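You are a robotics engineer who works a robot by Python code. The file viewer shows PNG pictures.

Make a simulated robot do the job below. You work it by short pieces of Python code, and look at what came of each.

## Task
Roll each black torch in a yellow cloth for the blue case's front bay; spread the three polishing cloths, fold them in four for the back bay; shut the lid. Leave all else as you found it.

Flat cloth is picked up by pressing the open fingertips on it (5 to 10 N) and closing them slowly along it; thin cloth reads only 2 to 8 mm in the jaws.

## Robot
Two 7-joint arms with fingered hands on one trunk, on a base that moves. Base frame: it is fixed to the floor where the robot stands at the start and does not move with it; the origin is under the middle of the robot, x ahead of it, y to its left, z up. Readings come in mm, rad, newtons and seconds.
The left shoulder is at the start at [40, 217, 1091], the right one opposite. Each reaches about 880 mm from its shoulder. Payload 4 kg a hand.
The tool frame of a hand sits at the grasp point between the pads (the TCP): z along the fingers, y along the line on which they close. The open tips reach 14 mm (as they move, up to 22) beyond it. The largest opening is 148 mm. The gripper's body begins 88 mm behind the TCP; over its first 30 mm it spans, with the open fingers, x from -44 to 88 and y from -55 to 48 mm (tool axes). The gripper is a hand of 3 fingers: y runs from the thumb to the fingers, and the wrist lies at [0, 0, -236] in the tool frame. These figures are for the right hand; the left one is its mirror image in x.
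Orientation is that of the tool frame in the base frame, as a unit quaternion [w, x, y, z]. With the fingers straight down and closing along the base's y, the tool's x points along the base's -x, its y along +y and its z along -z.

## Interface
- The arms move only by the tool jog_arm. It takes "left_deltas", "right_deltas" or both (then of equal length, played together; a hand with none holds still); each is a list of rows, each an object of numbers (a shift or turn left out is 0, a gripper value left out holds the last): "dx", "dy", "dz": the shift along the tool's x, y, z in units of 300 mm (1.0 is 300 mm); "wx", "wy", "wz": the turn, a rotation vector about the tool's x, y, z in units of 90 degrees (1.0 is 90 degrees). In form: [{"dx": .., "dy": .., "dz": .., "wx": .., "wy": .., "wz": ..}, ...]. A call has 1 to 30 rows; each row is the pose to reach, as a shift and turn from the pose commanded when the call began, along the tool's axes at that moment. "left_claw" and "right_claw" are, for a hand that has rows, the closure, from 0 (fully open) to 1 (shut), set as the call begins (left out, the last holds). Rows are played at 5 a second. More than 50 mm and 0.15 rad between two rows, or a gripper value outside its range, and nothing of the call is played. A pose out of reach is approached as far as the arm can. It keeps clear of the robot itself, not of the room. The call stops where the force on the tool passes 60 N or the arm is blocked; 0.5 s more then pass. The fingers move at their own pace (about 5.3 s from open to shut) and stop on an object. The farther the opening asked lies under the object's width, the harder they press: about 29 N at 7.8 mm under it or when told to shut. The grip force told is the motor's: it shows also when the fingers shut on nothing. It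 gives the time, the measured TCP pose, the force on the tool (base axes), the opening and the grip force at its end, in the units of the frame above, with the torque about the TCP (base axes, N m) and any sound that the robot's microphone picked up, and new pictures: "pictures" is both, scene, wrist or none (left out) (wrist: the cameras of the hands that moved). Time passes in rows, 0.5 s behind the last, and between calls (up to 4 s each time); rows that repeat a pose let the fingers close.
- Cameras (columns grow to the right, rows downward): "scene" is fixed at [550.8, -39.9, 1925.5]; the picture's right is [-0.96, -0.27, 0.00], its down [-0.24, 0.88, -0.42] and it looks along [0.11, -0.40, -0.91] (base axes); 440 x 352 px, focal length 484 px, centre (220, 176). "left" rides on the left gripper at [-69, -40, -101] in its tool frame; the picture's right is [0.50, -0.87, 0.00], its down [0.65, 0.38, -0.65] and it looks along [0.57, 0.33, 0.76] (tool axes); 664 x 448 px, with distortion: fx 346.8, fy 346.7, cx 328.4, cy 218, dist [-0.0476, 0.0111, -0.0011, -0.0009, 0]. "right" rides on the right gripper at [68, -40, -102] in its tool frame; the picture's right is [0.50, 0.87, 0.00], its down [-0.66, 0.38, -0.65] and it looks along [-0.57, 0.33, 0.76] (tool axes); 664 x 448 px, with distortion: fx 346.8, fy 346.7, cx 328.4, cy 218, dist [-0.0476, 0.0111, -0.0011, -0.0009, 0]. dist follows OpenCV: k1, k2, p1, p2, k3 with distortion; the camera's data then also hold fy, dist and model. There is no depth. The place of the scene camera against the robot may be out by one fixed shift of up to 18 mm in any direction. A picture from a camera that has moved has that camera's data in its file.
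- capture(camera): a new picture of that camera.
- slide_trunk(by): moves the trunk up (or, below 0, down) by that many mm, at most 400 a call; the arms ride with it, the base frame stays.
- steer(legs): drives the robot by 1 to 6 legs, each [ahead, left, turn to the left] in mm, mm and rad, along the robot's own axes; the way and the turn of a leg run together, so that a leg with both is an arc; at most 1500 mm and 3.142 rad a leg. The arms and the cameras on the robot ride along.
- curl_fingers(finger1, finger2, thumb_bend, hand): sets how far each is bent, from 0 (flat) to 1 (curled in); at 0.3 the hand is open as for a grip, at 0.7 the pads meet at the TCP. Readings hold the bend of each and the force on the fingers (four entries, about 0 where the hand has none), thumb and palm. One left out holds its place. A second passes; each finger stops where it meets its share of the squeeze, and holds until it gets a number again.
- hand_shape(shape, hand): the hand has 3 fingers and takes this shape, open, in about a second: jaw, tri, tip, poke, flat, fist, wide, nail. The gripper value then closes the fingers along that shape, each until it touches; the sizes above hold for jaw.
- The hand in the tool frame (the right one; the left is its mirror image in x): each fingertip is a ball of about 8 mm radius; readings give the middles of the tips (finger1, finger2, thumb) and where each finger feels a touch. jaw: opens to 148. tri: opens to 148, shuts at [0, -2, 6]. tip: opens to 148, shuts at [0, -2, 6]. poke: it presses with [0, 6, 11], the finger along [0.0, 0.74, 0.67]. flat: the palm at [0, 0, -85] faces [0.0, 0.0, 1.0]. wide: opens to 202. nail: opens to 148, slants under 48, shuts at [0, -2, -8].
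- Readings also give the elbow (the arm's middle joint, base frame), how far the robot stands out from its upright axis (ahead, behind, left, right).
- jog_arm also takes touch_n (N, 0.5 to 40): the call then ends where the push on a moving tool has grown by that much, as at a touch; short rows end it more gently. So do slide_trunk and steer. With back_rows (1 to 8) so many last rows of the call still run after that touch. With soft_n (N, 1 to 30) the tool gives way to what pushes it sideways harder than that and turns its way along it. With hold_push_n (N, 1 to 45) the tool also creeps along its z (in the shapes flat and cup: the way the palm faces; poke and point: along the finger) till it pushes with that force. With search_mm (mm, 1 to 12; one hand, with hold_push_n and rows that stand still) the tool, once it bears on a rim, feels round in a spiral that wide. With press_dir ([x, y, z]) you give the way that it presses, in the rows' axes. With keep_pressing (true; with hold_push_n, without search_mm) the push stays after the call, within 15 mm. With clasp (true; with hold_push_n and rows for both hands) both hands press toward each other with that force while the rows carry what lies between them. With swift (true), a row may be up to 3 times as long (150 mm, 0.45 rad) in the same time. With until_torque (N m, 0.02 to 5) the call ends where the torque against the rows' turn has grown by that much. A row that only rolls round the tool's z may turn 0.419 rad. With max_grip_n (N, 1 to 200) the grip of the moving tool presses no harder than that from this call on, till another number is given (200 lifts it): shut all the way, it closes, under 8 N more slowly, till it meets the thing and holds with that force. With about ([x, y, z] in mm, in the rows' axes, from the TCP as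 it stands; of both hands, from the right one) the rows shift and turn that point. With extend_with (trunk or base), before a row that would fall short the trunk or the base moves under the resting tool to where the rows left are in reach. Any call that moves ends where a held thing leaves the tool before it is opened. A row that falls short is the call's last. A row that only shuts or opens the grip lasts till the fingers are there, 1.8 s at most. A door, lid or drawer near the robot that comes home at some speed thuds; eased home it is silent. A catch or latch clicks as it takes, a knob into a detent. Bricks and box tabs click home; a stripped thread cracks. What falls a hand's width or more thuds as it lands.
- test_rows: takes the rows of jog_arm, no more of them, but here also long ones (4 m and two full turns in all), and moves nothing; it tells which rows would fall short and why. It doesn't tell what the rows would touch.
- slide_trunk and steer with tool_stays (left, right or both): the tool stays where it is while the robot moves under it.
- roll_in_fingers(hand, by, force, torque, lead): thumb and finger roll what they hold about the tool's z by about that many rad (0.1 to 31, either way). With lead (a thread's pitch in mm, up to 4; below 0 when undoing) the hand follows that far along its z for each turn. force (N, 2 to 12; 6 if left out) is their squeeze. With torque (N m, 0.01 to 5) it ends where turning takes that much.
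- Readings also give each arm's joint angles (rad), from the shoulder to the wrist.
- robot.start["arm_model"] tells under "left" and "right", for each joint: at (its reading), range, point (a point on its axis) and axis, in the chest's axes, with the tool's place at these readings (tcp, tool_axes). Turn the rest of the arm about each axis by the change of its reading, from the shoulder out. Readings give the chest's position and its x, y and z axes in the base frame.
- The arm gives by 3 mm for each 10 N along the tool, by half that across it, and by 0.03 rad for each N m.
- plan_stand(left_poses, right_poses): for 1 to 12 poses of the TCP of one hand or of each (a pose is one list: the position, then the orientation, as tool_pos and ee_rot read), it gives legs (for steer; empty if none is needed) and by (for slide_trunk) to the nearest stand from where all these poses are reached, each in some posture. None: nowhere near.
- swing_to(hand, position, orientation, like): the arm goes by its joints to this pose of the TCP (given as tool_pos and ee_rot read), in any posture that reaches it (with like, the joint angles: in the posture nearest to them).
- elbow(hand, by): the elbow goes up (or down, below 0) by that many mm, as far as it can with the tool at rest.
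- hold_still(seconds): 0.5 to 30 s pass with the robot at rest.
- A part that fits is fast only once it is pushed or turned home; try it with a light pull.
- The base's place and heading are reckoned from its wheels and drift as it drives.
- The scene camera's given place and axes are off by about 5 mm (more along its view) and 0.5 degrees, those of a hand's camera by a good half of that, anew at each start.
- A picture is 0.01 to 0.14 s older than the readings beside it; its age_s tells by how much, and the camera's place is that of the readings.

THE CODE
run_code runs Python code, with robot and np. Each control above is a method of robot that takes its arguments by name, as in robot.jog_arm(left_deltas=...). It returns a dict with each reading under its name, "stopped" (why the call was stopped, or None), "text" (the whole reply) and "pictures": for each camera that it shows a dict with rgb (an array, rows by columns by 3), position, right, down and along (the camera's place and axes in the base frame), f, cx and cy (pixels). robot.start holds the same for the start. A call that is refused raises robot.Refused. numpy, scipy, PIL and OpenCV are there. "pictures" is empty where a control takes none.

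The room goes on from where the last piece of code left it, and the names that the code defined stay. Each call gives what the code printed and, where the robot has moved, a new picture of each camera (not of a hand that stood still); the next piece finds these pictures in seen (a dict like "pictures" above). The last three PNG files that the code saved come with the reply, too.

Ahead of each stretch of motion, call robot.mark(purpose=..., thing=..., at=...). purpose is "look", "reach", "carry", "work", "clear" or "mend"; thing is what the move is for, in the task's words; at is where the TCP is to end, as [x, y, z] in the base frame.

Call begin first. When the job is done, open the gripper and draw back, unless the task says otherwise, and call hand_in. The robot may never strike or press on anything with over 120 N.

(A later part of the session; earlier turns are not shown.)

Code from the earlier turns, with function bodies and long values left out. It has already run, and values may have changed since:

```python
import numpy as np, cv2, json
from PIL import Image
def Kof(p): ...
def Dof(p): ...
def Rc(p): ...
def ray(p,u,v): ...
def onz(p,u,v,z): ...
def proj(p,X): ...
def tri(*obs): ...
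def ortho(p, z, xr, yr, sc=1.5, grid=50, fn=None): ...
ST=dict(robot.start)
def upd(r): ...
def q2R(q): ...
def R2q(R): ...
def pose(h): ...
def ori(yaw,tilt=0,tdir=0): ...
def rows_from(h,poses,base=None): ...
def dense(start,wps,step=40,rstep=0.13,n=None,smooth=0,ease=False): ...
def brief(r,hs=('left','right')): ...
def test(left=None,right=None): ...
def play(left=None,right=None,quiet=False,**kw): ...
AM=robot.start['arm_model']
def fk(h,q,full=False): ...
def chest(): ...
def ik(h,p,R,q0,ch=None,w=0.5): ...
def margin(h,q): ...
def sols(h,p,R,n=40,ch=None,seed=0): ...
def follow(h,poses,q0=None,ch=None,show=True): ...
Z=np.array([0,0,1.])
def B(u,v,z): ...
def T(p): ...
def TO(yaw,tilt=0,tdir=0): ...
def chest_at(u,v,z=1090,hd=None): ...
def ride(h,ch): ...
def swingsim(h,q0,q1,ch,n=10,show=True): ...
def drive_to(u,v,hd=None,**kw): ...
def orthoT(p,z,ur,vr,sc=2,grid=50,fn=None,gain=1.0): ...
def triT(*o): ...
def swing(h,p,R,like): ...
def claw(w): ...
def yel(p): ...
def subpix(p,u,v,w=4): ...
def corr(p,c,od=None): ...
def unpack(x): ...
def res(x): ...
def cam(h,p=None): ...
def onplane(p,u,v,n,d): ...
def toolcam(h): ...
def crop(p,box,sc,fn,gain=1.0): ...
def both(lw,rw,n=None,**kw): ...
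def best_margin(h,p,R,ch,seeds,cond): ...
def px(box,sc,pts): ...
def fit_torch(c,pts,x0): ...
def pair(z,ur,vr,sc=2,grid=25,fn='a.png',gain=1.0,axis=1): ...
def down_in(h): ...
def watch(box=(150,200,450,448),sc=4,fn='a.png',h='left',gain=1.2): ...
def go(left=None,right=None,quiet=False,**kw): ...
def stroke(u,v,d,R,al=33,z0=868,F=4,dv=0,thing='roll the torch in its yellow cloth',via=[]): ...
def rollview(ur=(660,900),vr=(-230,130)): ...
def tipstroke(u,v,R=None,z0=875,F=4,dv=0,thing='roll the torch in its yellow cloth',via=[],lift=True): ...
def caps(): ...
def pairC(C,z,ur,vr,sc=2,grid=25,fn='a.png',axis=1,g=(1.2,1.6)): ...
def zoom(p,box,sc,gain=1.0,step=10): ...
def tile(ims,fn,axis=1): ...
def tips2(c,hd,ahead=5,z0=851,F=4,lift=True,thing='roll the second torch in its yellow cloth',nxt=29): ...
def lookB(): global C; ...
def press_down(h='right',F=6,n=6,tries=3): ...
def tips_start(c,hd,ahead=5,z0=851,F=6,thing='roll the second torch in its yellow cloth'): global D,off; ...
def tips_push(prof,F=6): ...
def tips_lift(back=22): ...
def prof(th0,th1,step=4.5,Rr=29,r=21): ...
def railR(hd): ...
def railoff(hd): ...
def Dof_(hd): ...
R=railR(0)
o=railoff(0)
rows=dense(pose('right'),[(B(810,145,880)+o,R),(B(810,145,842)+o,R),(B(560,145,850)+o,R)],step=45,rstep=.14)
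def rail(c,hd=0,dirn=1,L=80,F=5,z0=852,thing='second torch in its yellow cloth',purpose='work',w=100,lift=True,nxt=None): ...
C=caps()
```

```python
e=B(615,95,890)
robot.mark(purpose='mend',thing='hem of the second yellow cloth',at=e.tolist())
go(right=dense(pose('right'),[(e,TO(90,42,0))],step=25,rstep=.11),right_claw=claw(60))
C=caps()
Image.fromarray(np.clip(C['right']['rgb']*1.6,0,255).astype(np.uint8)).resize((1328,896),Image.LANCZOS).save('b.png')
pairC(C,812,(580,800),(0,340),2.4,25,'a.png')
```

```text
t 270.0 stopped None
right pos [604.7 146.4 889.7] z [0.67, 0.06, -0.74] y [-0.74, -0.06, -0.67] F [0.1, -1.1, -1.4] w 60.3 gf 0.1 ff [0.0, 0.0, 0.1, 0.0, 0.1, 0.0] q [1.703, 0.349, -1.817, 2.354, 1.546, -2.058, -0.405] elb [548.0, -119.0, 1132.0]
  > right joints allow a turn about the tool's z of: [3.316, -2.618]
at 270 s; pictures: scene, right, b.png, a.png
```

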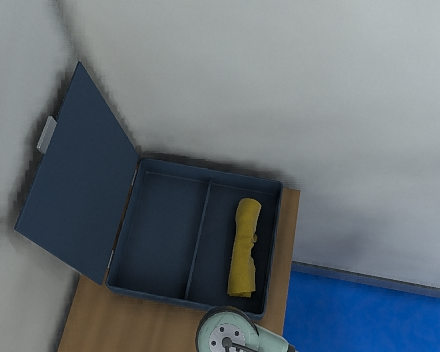

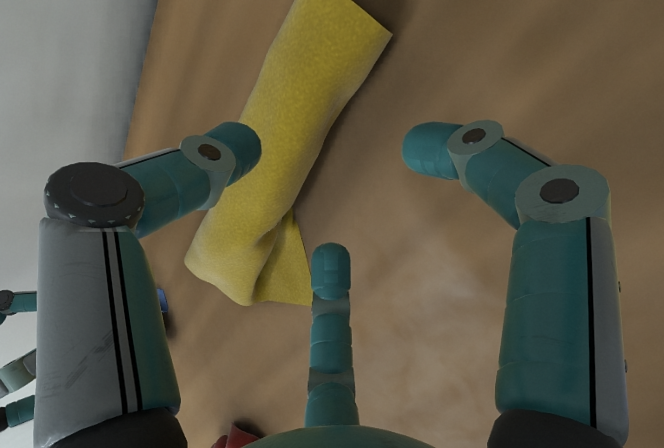

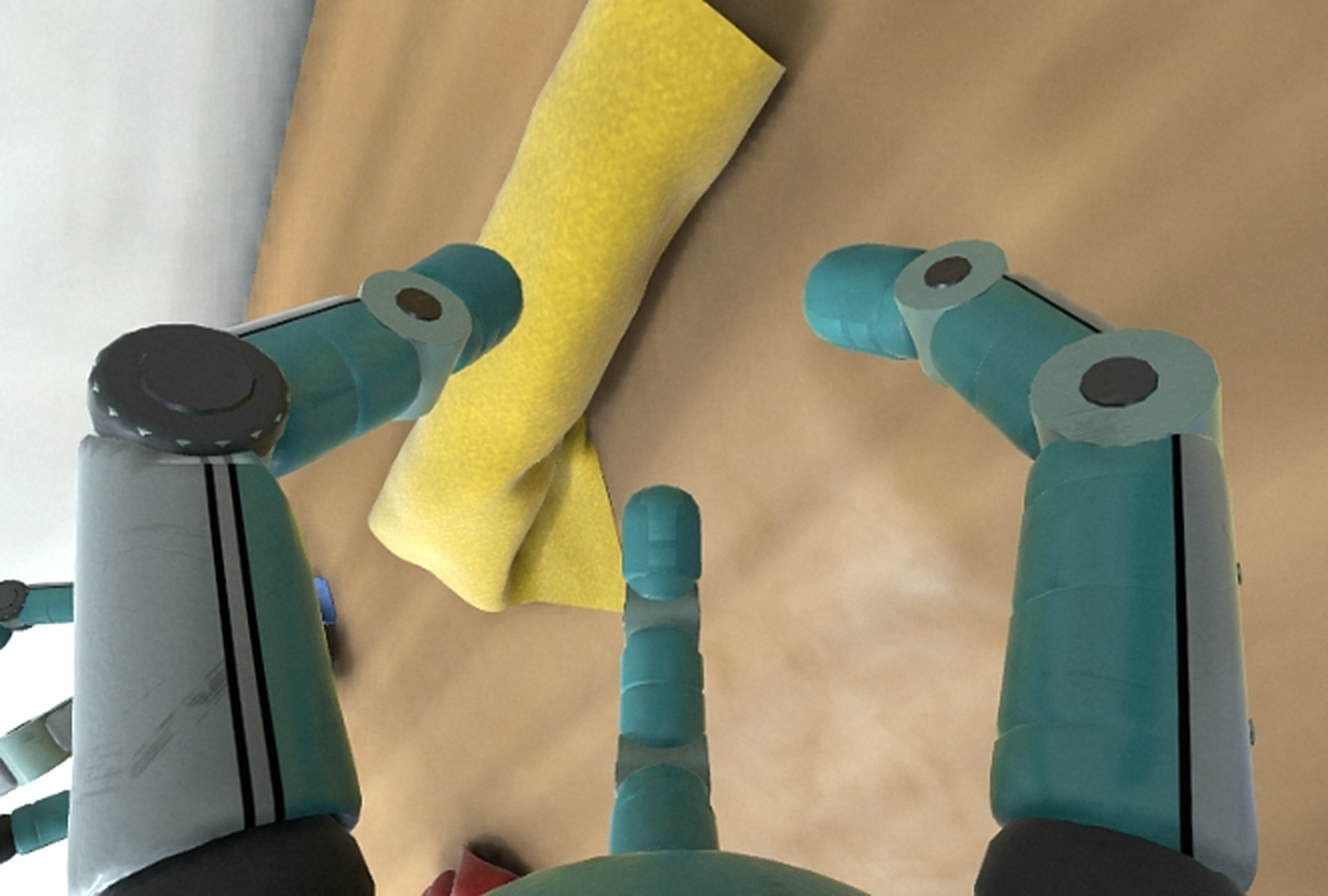

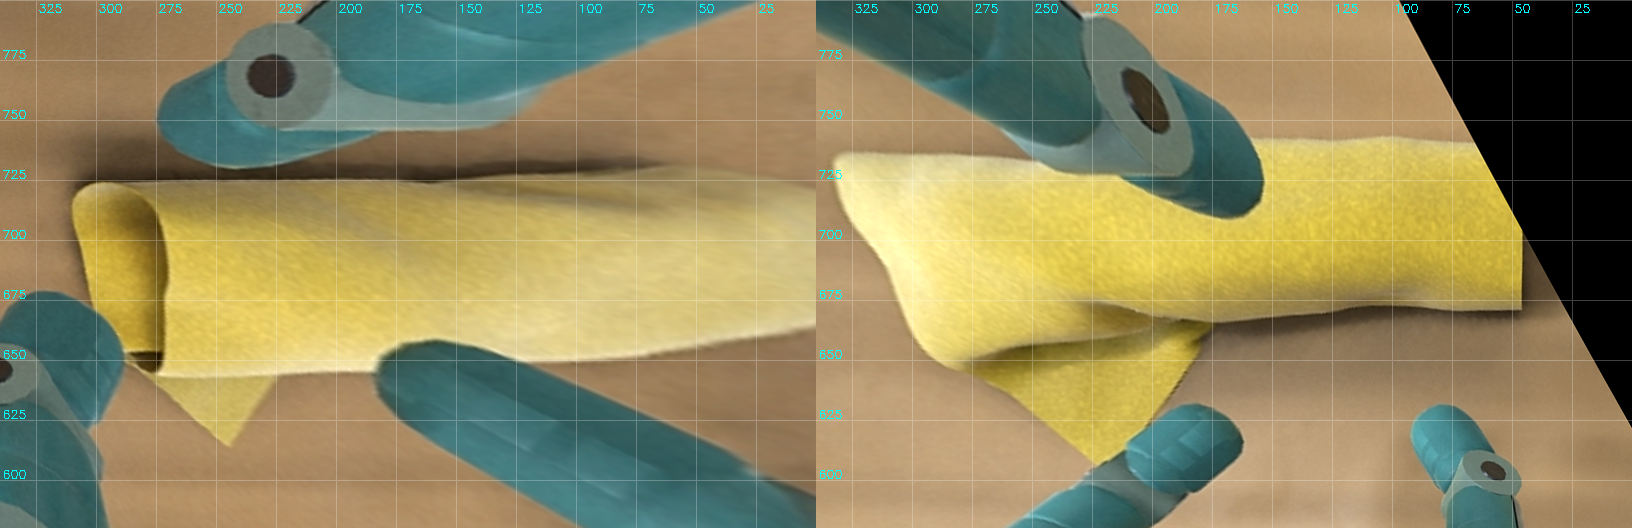

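```python
tile([zoom(C['left'],(240,165,310,230),10,1.3,10),zoom(C['right'],(235,195,325,315),6,1.7,10)],'a.png')
for z in(802,806,810): print(z,T(onz(C['left'],255,216,z)))
print(triT((C['left'],255,216),(C['right'],312.5,305)))
for h in('left','right'): print(h,ST[h+'_joint angles'],AM[h]['range'])
```

```text
802 [606.1 232.2 802. ]
806 [609.8 237.7 806. ]
810 [613.4 243.2 810. ]
(array([606.9, 232.4, 802.1]), [0.6, 0.6])
left [1.679, 0.733, -1.649, 1.349, -1.665, 1.628, 0.131] [[-1.15192, 2.96706], [-0.40143, 2.56563], [-2.56563, 2.56563], [0.03491, 2.51327], [-2.86234, 2.86234], [-2.86234, 2.86234], [-3.00197, 3.00197]]
right [1.703, 0.349, -1.817, 2.354, 1.546, -2.058, -0.405] [[-1.15192, 2.96706], [-0.40143, 2.56563], [-2.56563, 2.56563], [0.03491, 2.51327], [-2.86234, 2.86234], [-2.86234, 2.86234], [-3.00197, 3.00197]]
at 270 s; pictures: a.png
```

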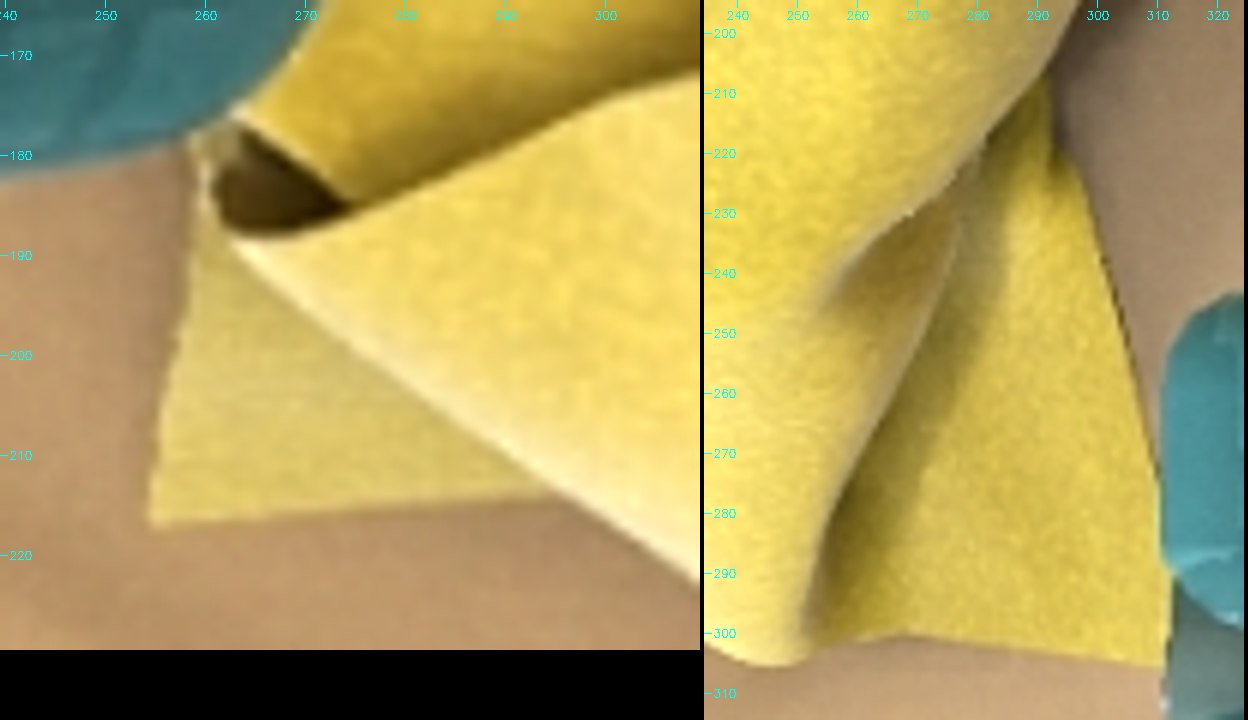

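```python
def pinch_close(hs,F=7,n=9,shift=None):
    kw={h:[pose(h)]*4 for h in hs}
    for i in range(3):
        play(**{h:[pose(h)]*(4 if i==0 else 2) for h in hs},hold_push_n=F,quiet=True)
        if all(ST[h+'_ft_force'][2]>F*.55-.8 for h in hs): break
    print('pressed',[(T(pose(h)[0]).tolist(),ST[h+'_ft_force']) for h in hs])
    kw={}
    for h in hs:
        p,R=pose(h);s=np.zeros(3) if not shift else np.array(shift.get(h,np.zeros(3)))
        kw[h]=[(p+s*min(1,(k+1)/(n-3)),R) for k in range(n)];kw[h+'_claw']=1.0
    play(**kw,hold_push_n=F,quiet=True)
    print('shut',[(T(pose(h)[0]).tolist(),ST[h+'_ft_force'],ST[h+'_gripper_width'],ST[h+'_gripper_force']) for h in hs])
tg=B(631,229,819);Rl=TO(150)
robot.mark(purpose='mend',thing='corner of the second yellow cloth',at=tg.tolist())
l,r_=both([(B(640,250,880),TO(140)),(B(631,229,850),Rl),(tg,Rl)],[(B(610,10,900),TO(90,25,0))],step=24,smooth=1)
test(l,r_)
go(l,r_,left_claw=claw(26),right_claw=claw(40))
C=caps();tile([zoom(C['left'],(150,40,520,330),2.3,1.3,20),zoom(C['right'],(150,100,520,390),2.3,1.6,20)],'a.png')
```

```text
every row is in reach
left fingertips at the last pose, as now bent (base frame): [[579.0, 279.0, 813.0], [626.0, 257.0, 813.0], [622.0, 309.0, 813.0]]
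right fingertips at the last pose, as now bent (base frame): [[595.0, 28.0, 886.0], [589.0, 94.0, 886.0], [643.0, 65.0, 910.0]]
t 273.2 stopped None
left pos [609.2 281.1 819.5] z [-0.0, -0.0, -1.0] y [-0.42, -0.91, 0.0] F [0.1, 0.9, 0.0] w 25.0 gf 0.0 ff [0.1, 0.0, 0.0, 0.1, 0.0, 0.0] q [1.623, 0.421, -1.752, 1.749, -2.065, 1.684, 1.862] elb [487.0, 530.0, 1104.0]
right pos [606.5  62.  899.8] z [0.43, 0.04, -0.9] y [-0.9, -0.07, -0.43] F [-0.3, -0.3, -0.5] w 39.5 gf 0.0 ff [0.0, 0.0, 0.0, 0.1, 0.0, 0.0] q [1.731, 0.661, -1.674, 2.295, 1.791, -1.829, -0.909] elb [509.0, -226.0, 1137.0]
  > left joints allow a turn about the tool's z of: [4.887, -1.571]
  > right joints allow a turn about the tool's z of: [3.84, -2.094]
at 273 s; pictures: scene, right, left, a.png
```

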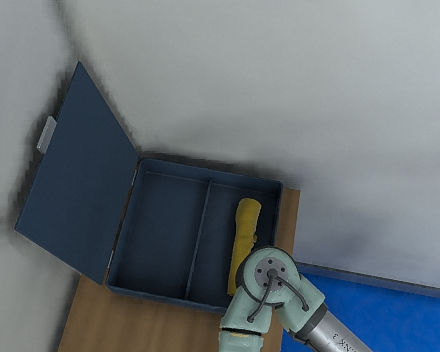

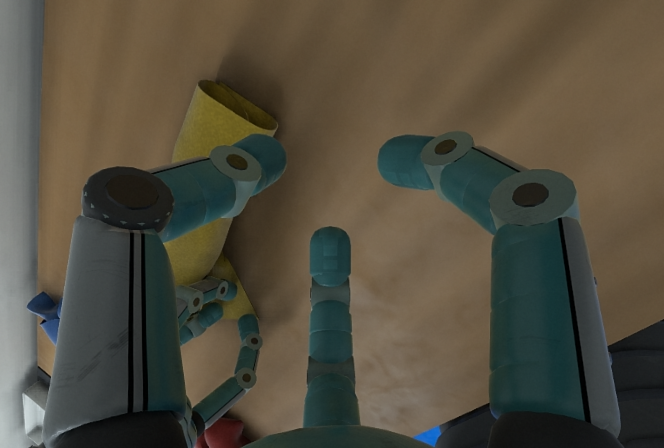

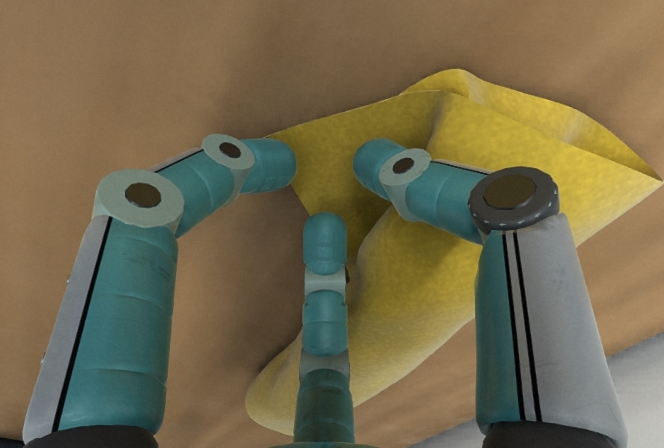

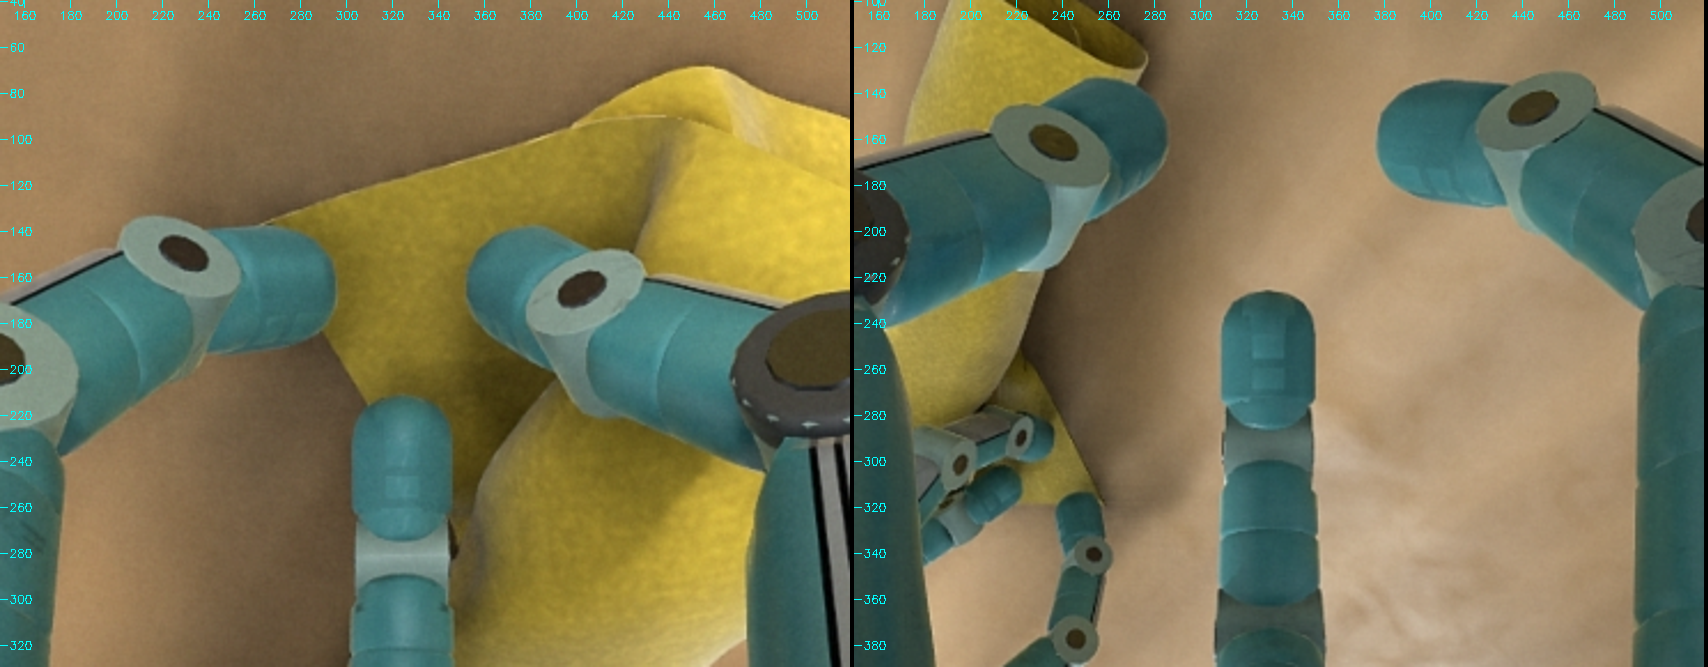

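```python
robot.mark(purpose='mend',thing='corner of the second yellow cloth',at=B(631,229,860).tolist())
pinch_close(['left'],F=7,n=8)
p,R=pose('left')
go(left=dense((p,R),[(B(630,232,860),R)],step=14))
C=caps();tile([zoom(C['left'],(150,40,520,330),2.3,1.3,20),zoom(C['right'],(130,60,400,390),2.2,1.6,20)],'a.png')
```

```text
pressed [([631.6958353196004, 228.6976642641377, 815.2], [-1.0, 1.7, 8.2])]
shut [([631.8124533532364, 228.88845271827182, 815.2], [1.1, 0.5, 7.0], 0.0, 29.1)]
t 279.2 stopped None
left pos [606.9 284.4 857.1] z [-0.0, 0.0, -1.0] y [-0.42, -0.91, 0.0] F [-0.4, -0.1, 0.0] w 0.0 gf 8.1 ff [0.0, 0.1, 0.1, 0.0, 0.0, 0.0] q [1.691, 0.435, -1.728, 1.768, -2.019, 1.738, 1.834] elb [483.0, 535.0, 1128.0]
  > left joints allow a turn about the tool's z of: [4.887, -1.745]
at 279 s; pictures: scene, left, a.png
```

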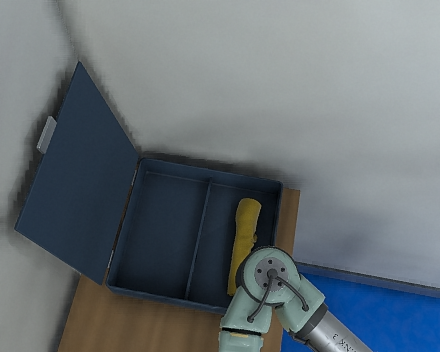

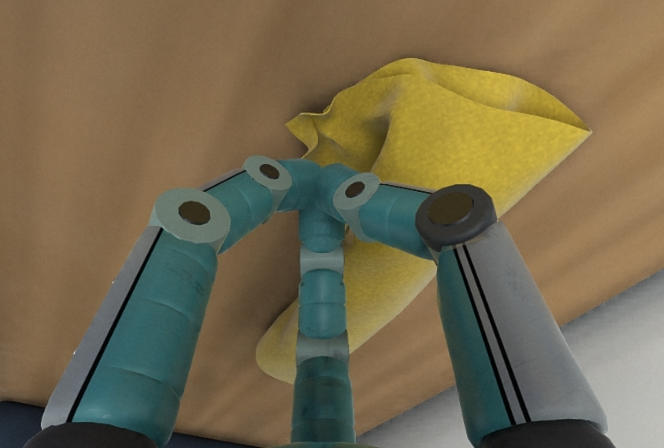

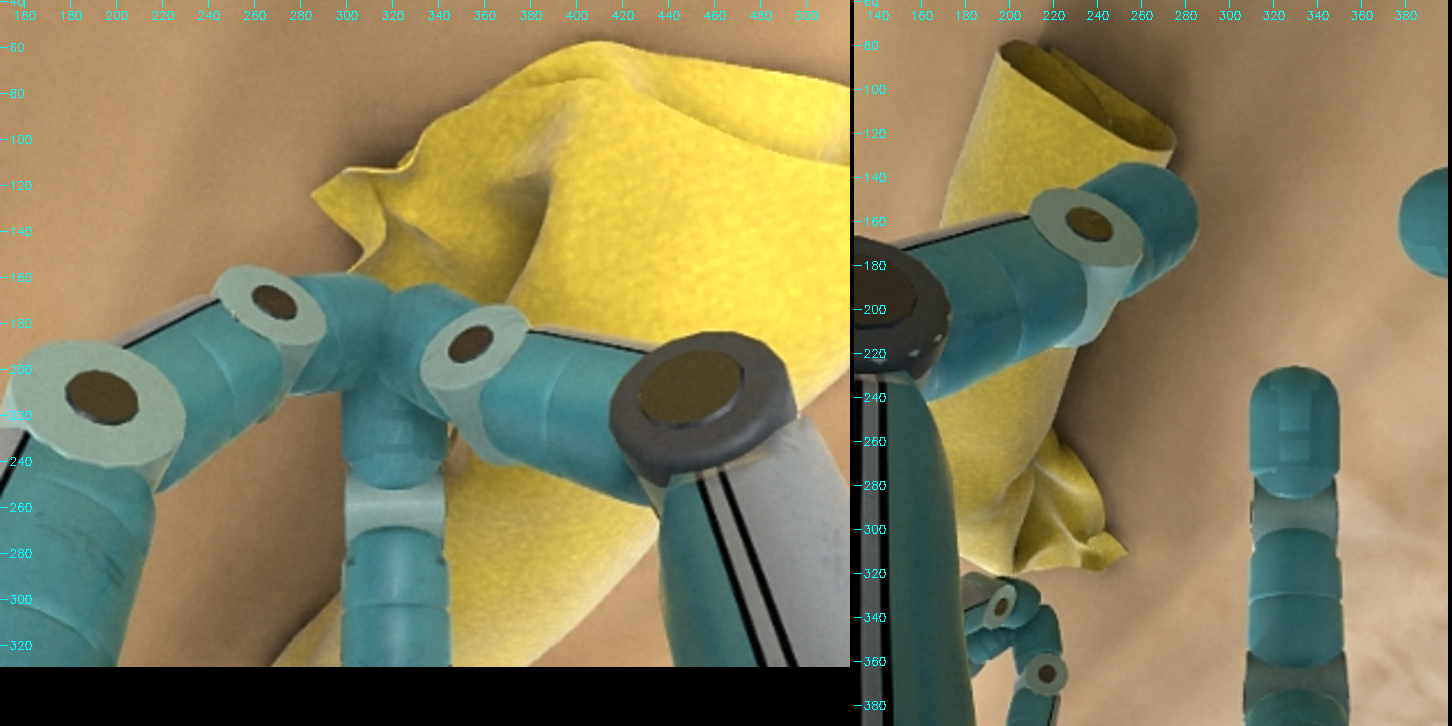

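```python
tg=B(640,241,820)
robot.mark(purpose='mend',thing='corner of the second yellow cloth',at=tg.tolist())
p,R=pose('left')
go(left=[(B(636,238,855),R),(B(640,241,850),R),(B(640,241,845),R),(B(640,241,840),R),(B(640,241,835),R),(B(640,241,828),R),(tg,R)],left_claw=claw(48))
C=caps();tile([zoom(C['left'],(150,40,520,330),2.3,1.3,20),zoom(C['right'],(130,60,400,390),2.2,1.6,20)],'a.png')
```

```text
t 281.0 stopped None
left pos [618.2 294.8 820. ] z [-0.0, 0.0, -1.0] y [-0.42, -0.91, 0.0] F [0.0, 0.4, 0.1] w 48.6 gf 0.0 ff [0.0, 0.0, 0.0, 0.0, 0.1, 0.0] q [1.625, 0.442, -1.754, 1.721, -2.058, 1.684, 1.812] elb [484.0, 538.0, 1104.0]
  > left joints allow a turn about the tool's z of: [4.887, -1.745]
at 281 s; pictures: scene, left, a.png
```

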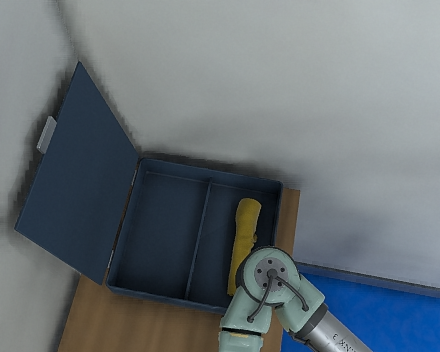

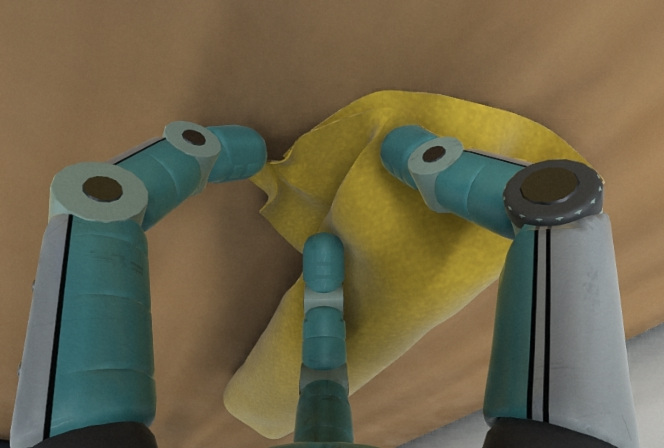

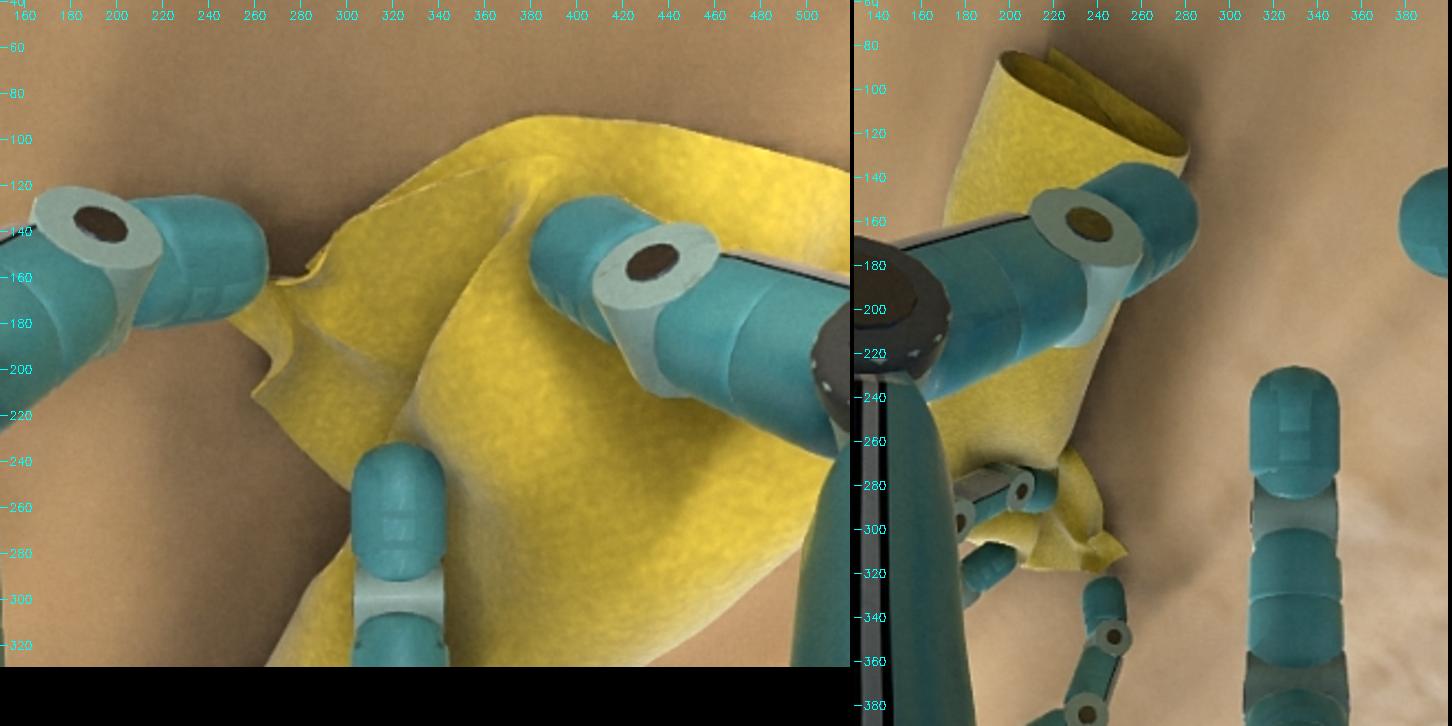

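```python
p,R=pose('left');q=B(638,240,818)
robot.mark(purpose='mend',thing='corner of the second yellow cloth',at=B(638,240,870).tolist())
play(left=[(q,R)]*9,left_claw=1.0)
go(left=dense((q,R),[(B(638,240,870),R)],step=14))
C=caps();tile([zoom(C['left'],(150,40,520,330),2.3,1.3,20),zoom(C['right'],(130,60,400,390),2.2,1.6,20)],'a.png')
```

```text
t 283.4 stopped None
left pos [615.5 293.2 819.1] z [-0.0, -0.0, -1.0] y [-0.42, -0.91, 0.0] F [0.3, 0.0, 3.3] w 0.0 gf 29.0 ff [0.0, 0.0, 0.0, 0.0, 0.0, 0.1] q [1.623, 0.443, -1.754, 1.733, -2.063, 1.681, 1.824] elb [484.0, 538.0, 1103.0]
  > left joints allow a turn about the tool's z of: [4.887, -1.571]
t 284.7 stopped None
left pos [615.  292.8 868.2] z [-0.0, -0.0, -1.0] y [-0.42, -0.91, 0.0] F [0.0, 0.4, -1.1] w 0.0 gf 29.0 ff [0.0, 0.0, 0.0, 0.1, 0.1, 0.0] q [1.712, 0.447, -1.724, 1.74, -2.004, 1.756, 1.784] elb [481.0, 539.0, 1135.0]
  > left joints allow a turn about the tool's z of: [4.712, -1.745]
at 285 s; pictures: scene, left, a.png
```

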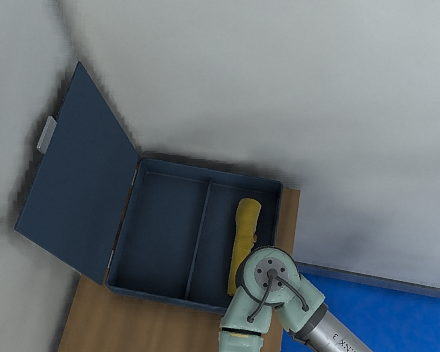

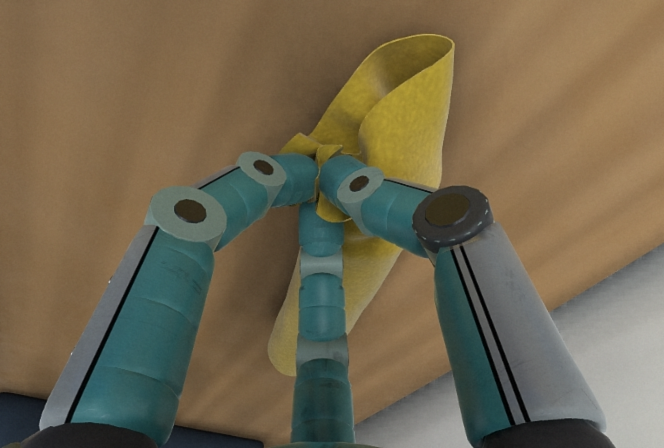

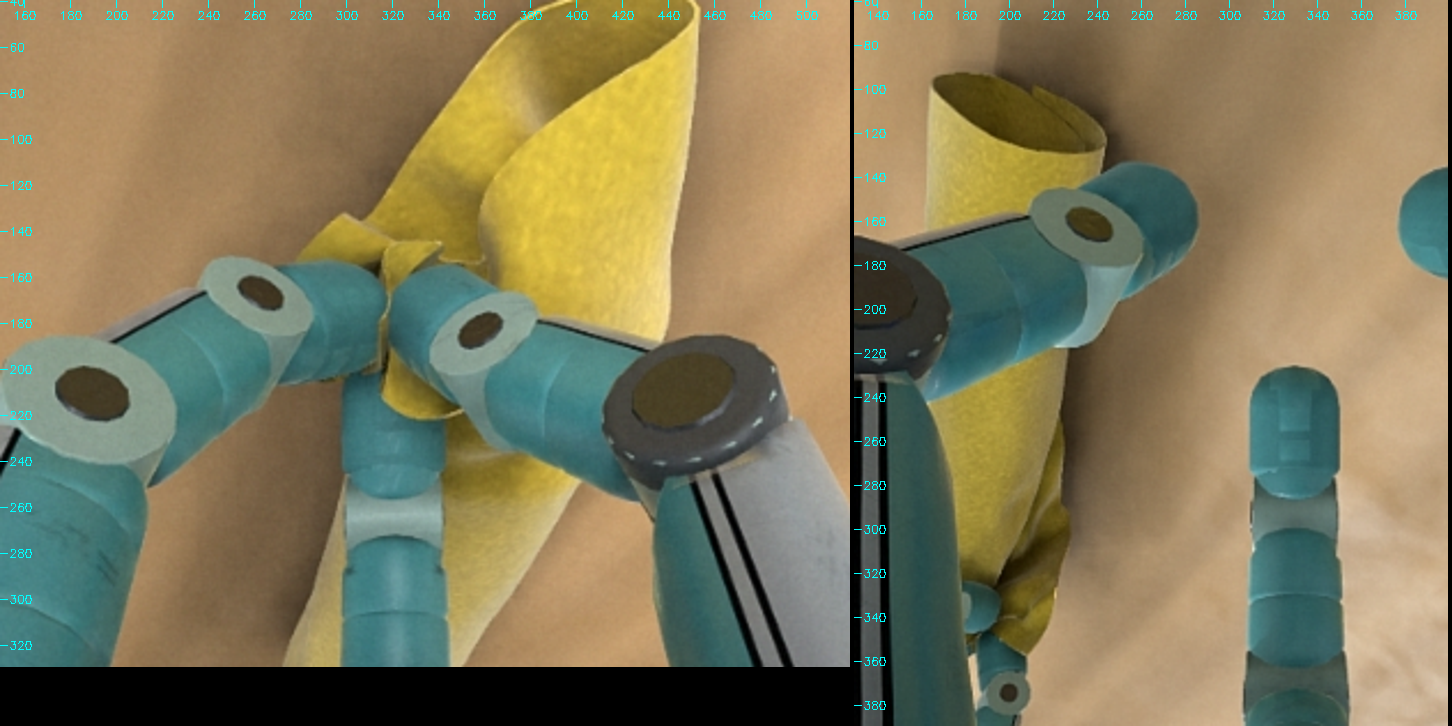

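```python
crop(C['left'],(250,20,480,260),5,'a.png',1.3)
crop(C['right'],(140,200,270,420),5.5,'b.png',2.0)
pairC(C,815,(580,800),(0,340),2.4,25,'c.png')
```

```text
at 285 s; pictures: a.png, b.png, c.png
```

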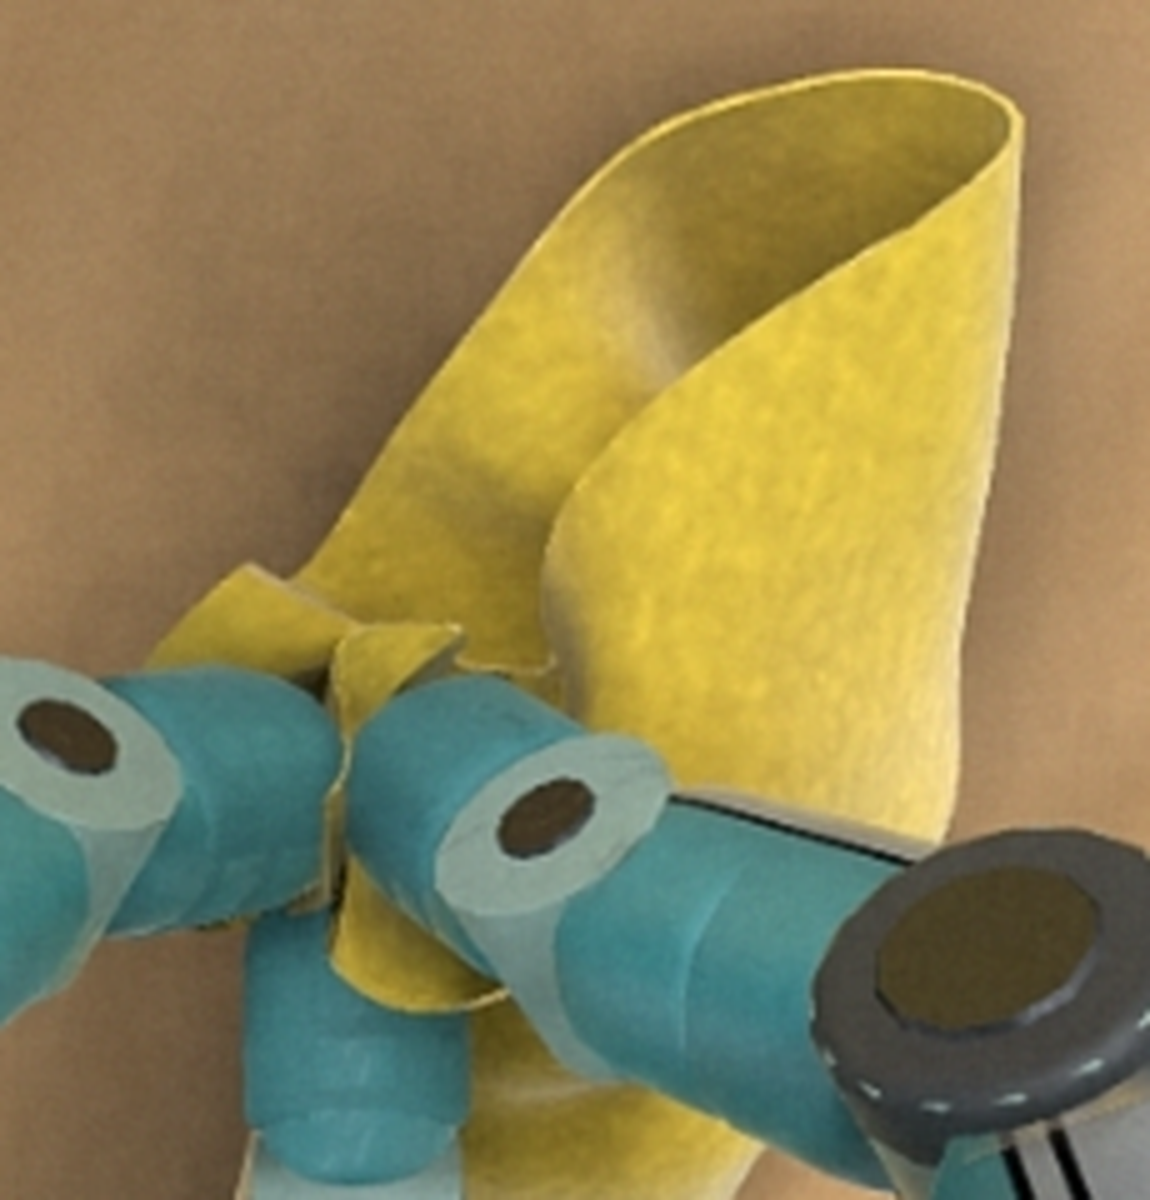

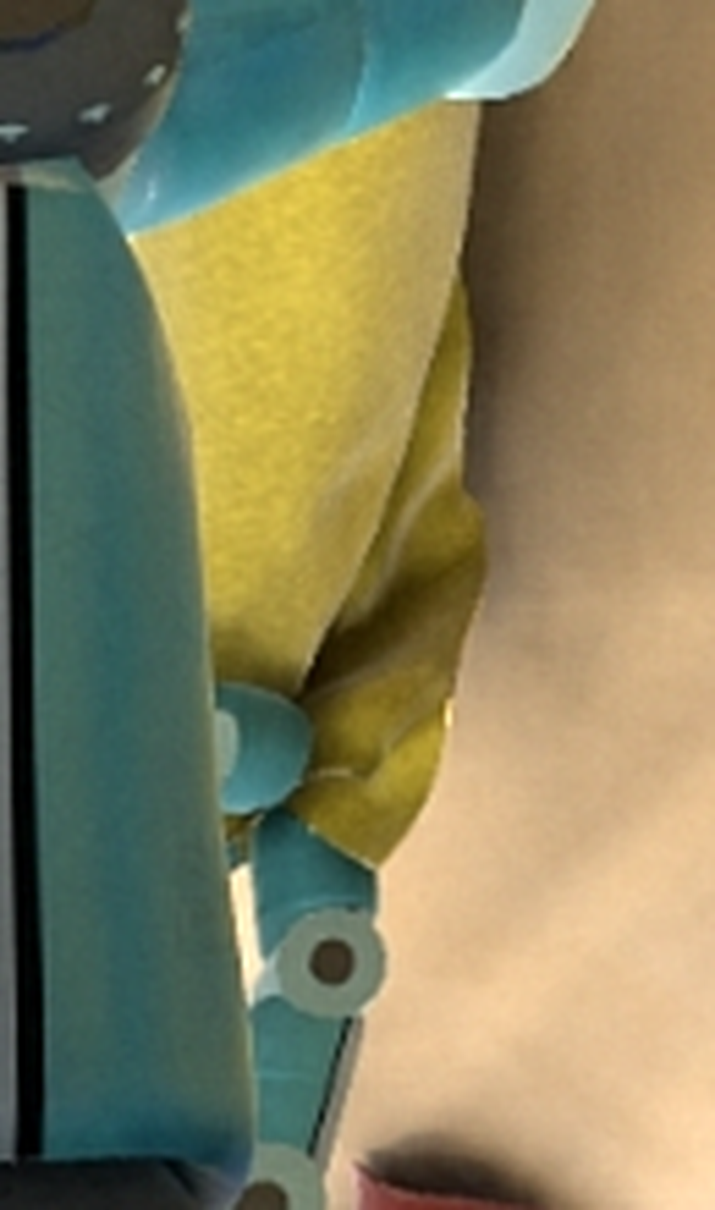

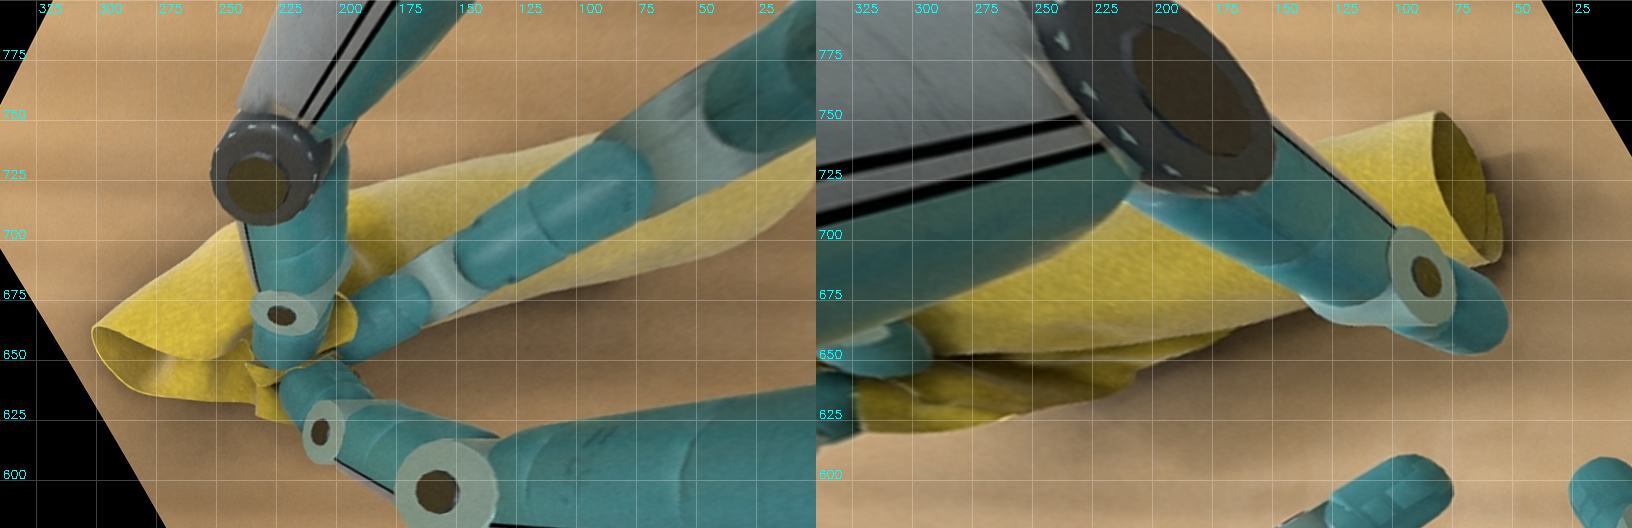

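```python
p,R=pose('left');e=B(690,240,900)
robot.mark(purpose='mend',thing='corner of the second yellow cloth',at=e.tolist())
l,r_=both([(e,TO(135))],[(B(690,0,905),TO(90,20,0))],step=12)
go(l,r_)
C=caps();tile([zoom(C['left'],(150,0,560,400),2.1,1.3,20),zoom(C['right'],(130,40,480,420),2.2,1.6,20)],'a.png')
```

```text
t 286.6 stopped None
left pos [667.2 298.  899.8] z [-0.0, 0.0, -1.0] y [-0.64, -0.77, 0.0] F [-1.0, 0.6, -0.8] w 0.0 gf 28.6 ff [0.0, 0.1, 0.0, 0.0, 0.1, 0.0] q [1.785, 0.372, -1.766, 1.485, -1.918, 1.782, 1.318] elb [487.0, 514.0, 1160.0]
right pos [687.8  58.2 904.3] z [0.34, 0.03, -0.94] y [-0.94, -0.08, -0.34] F [-0.7, -0.3, -0.5] w 39.5 gf 0.1 ff [0.1, 0.0, 0.0, 0.1, 0.0, 0.1] q [1.686, 0.625, -1.604, 1.908, 1.888, -1.78, -1.293] elb [517.0, -213.9, 1126.0]
  > left joints allow a turn about the tool's z of: [4.363, -2.094]
  > right joints allow a turn about the tool's z of: [4.538, -1.745]
at 287 s; pictures: scene, right, left, a.png
```

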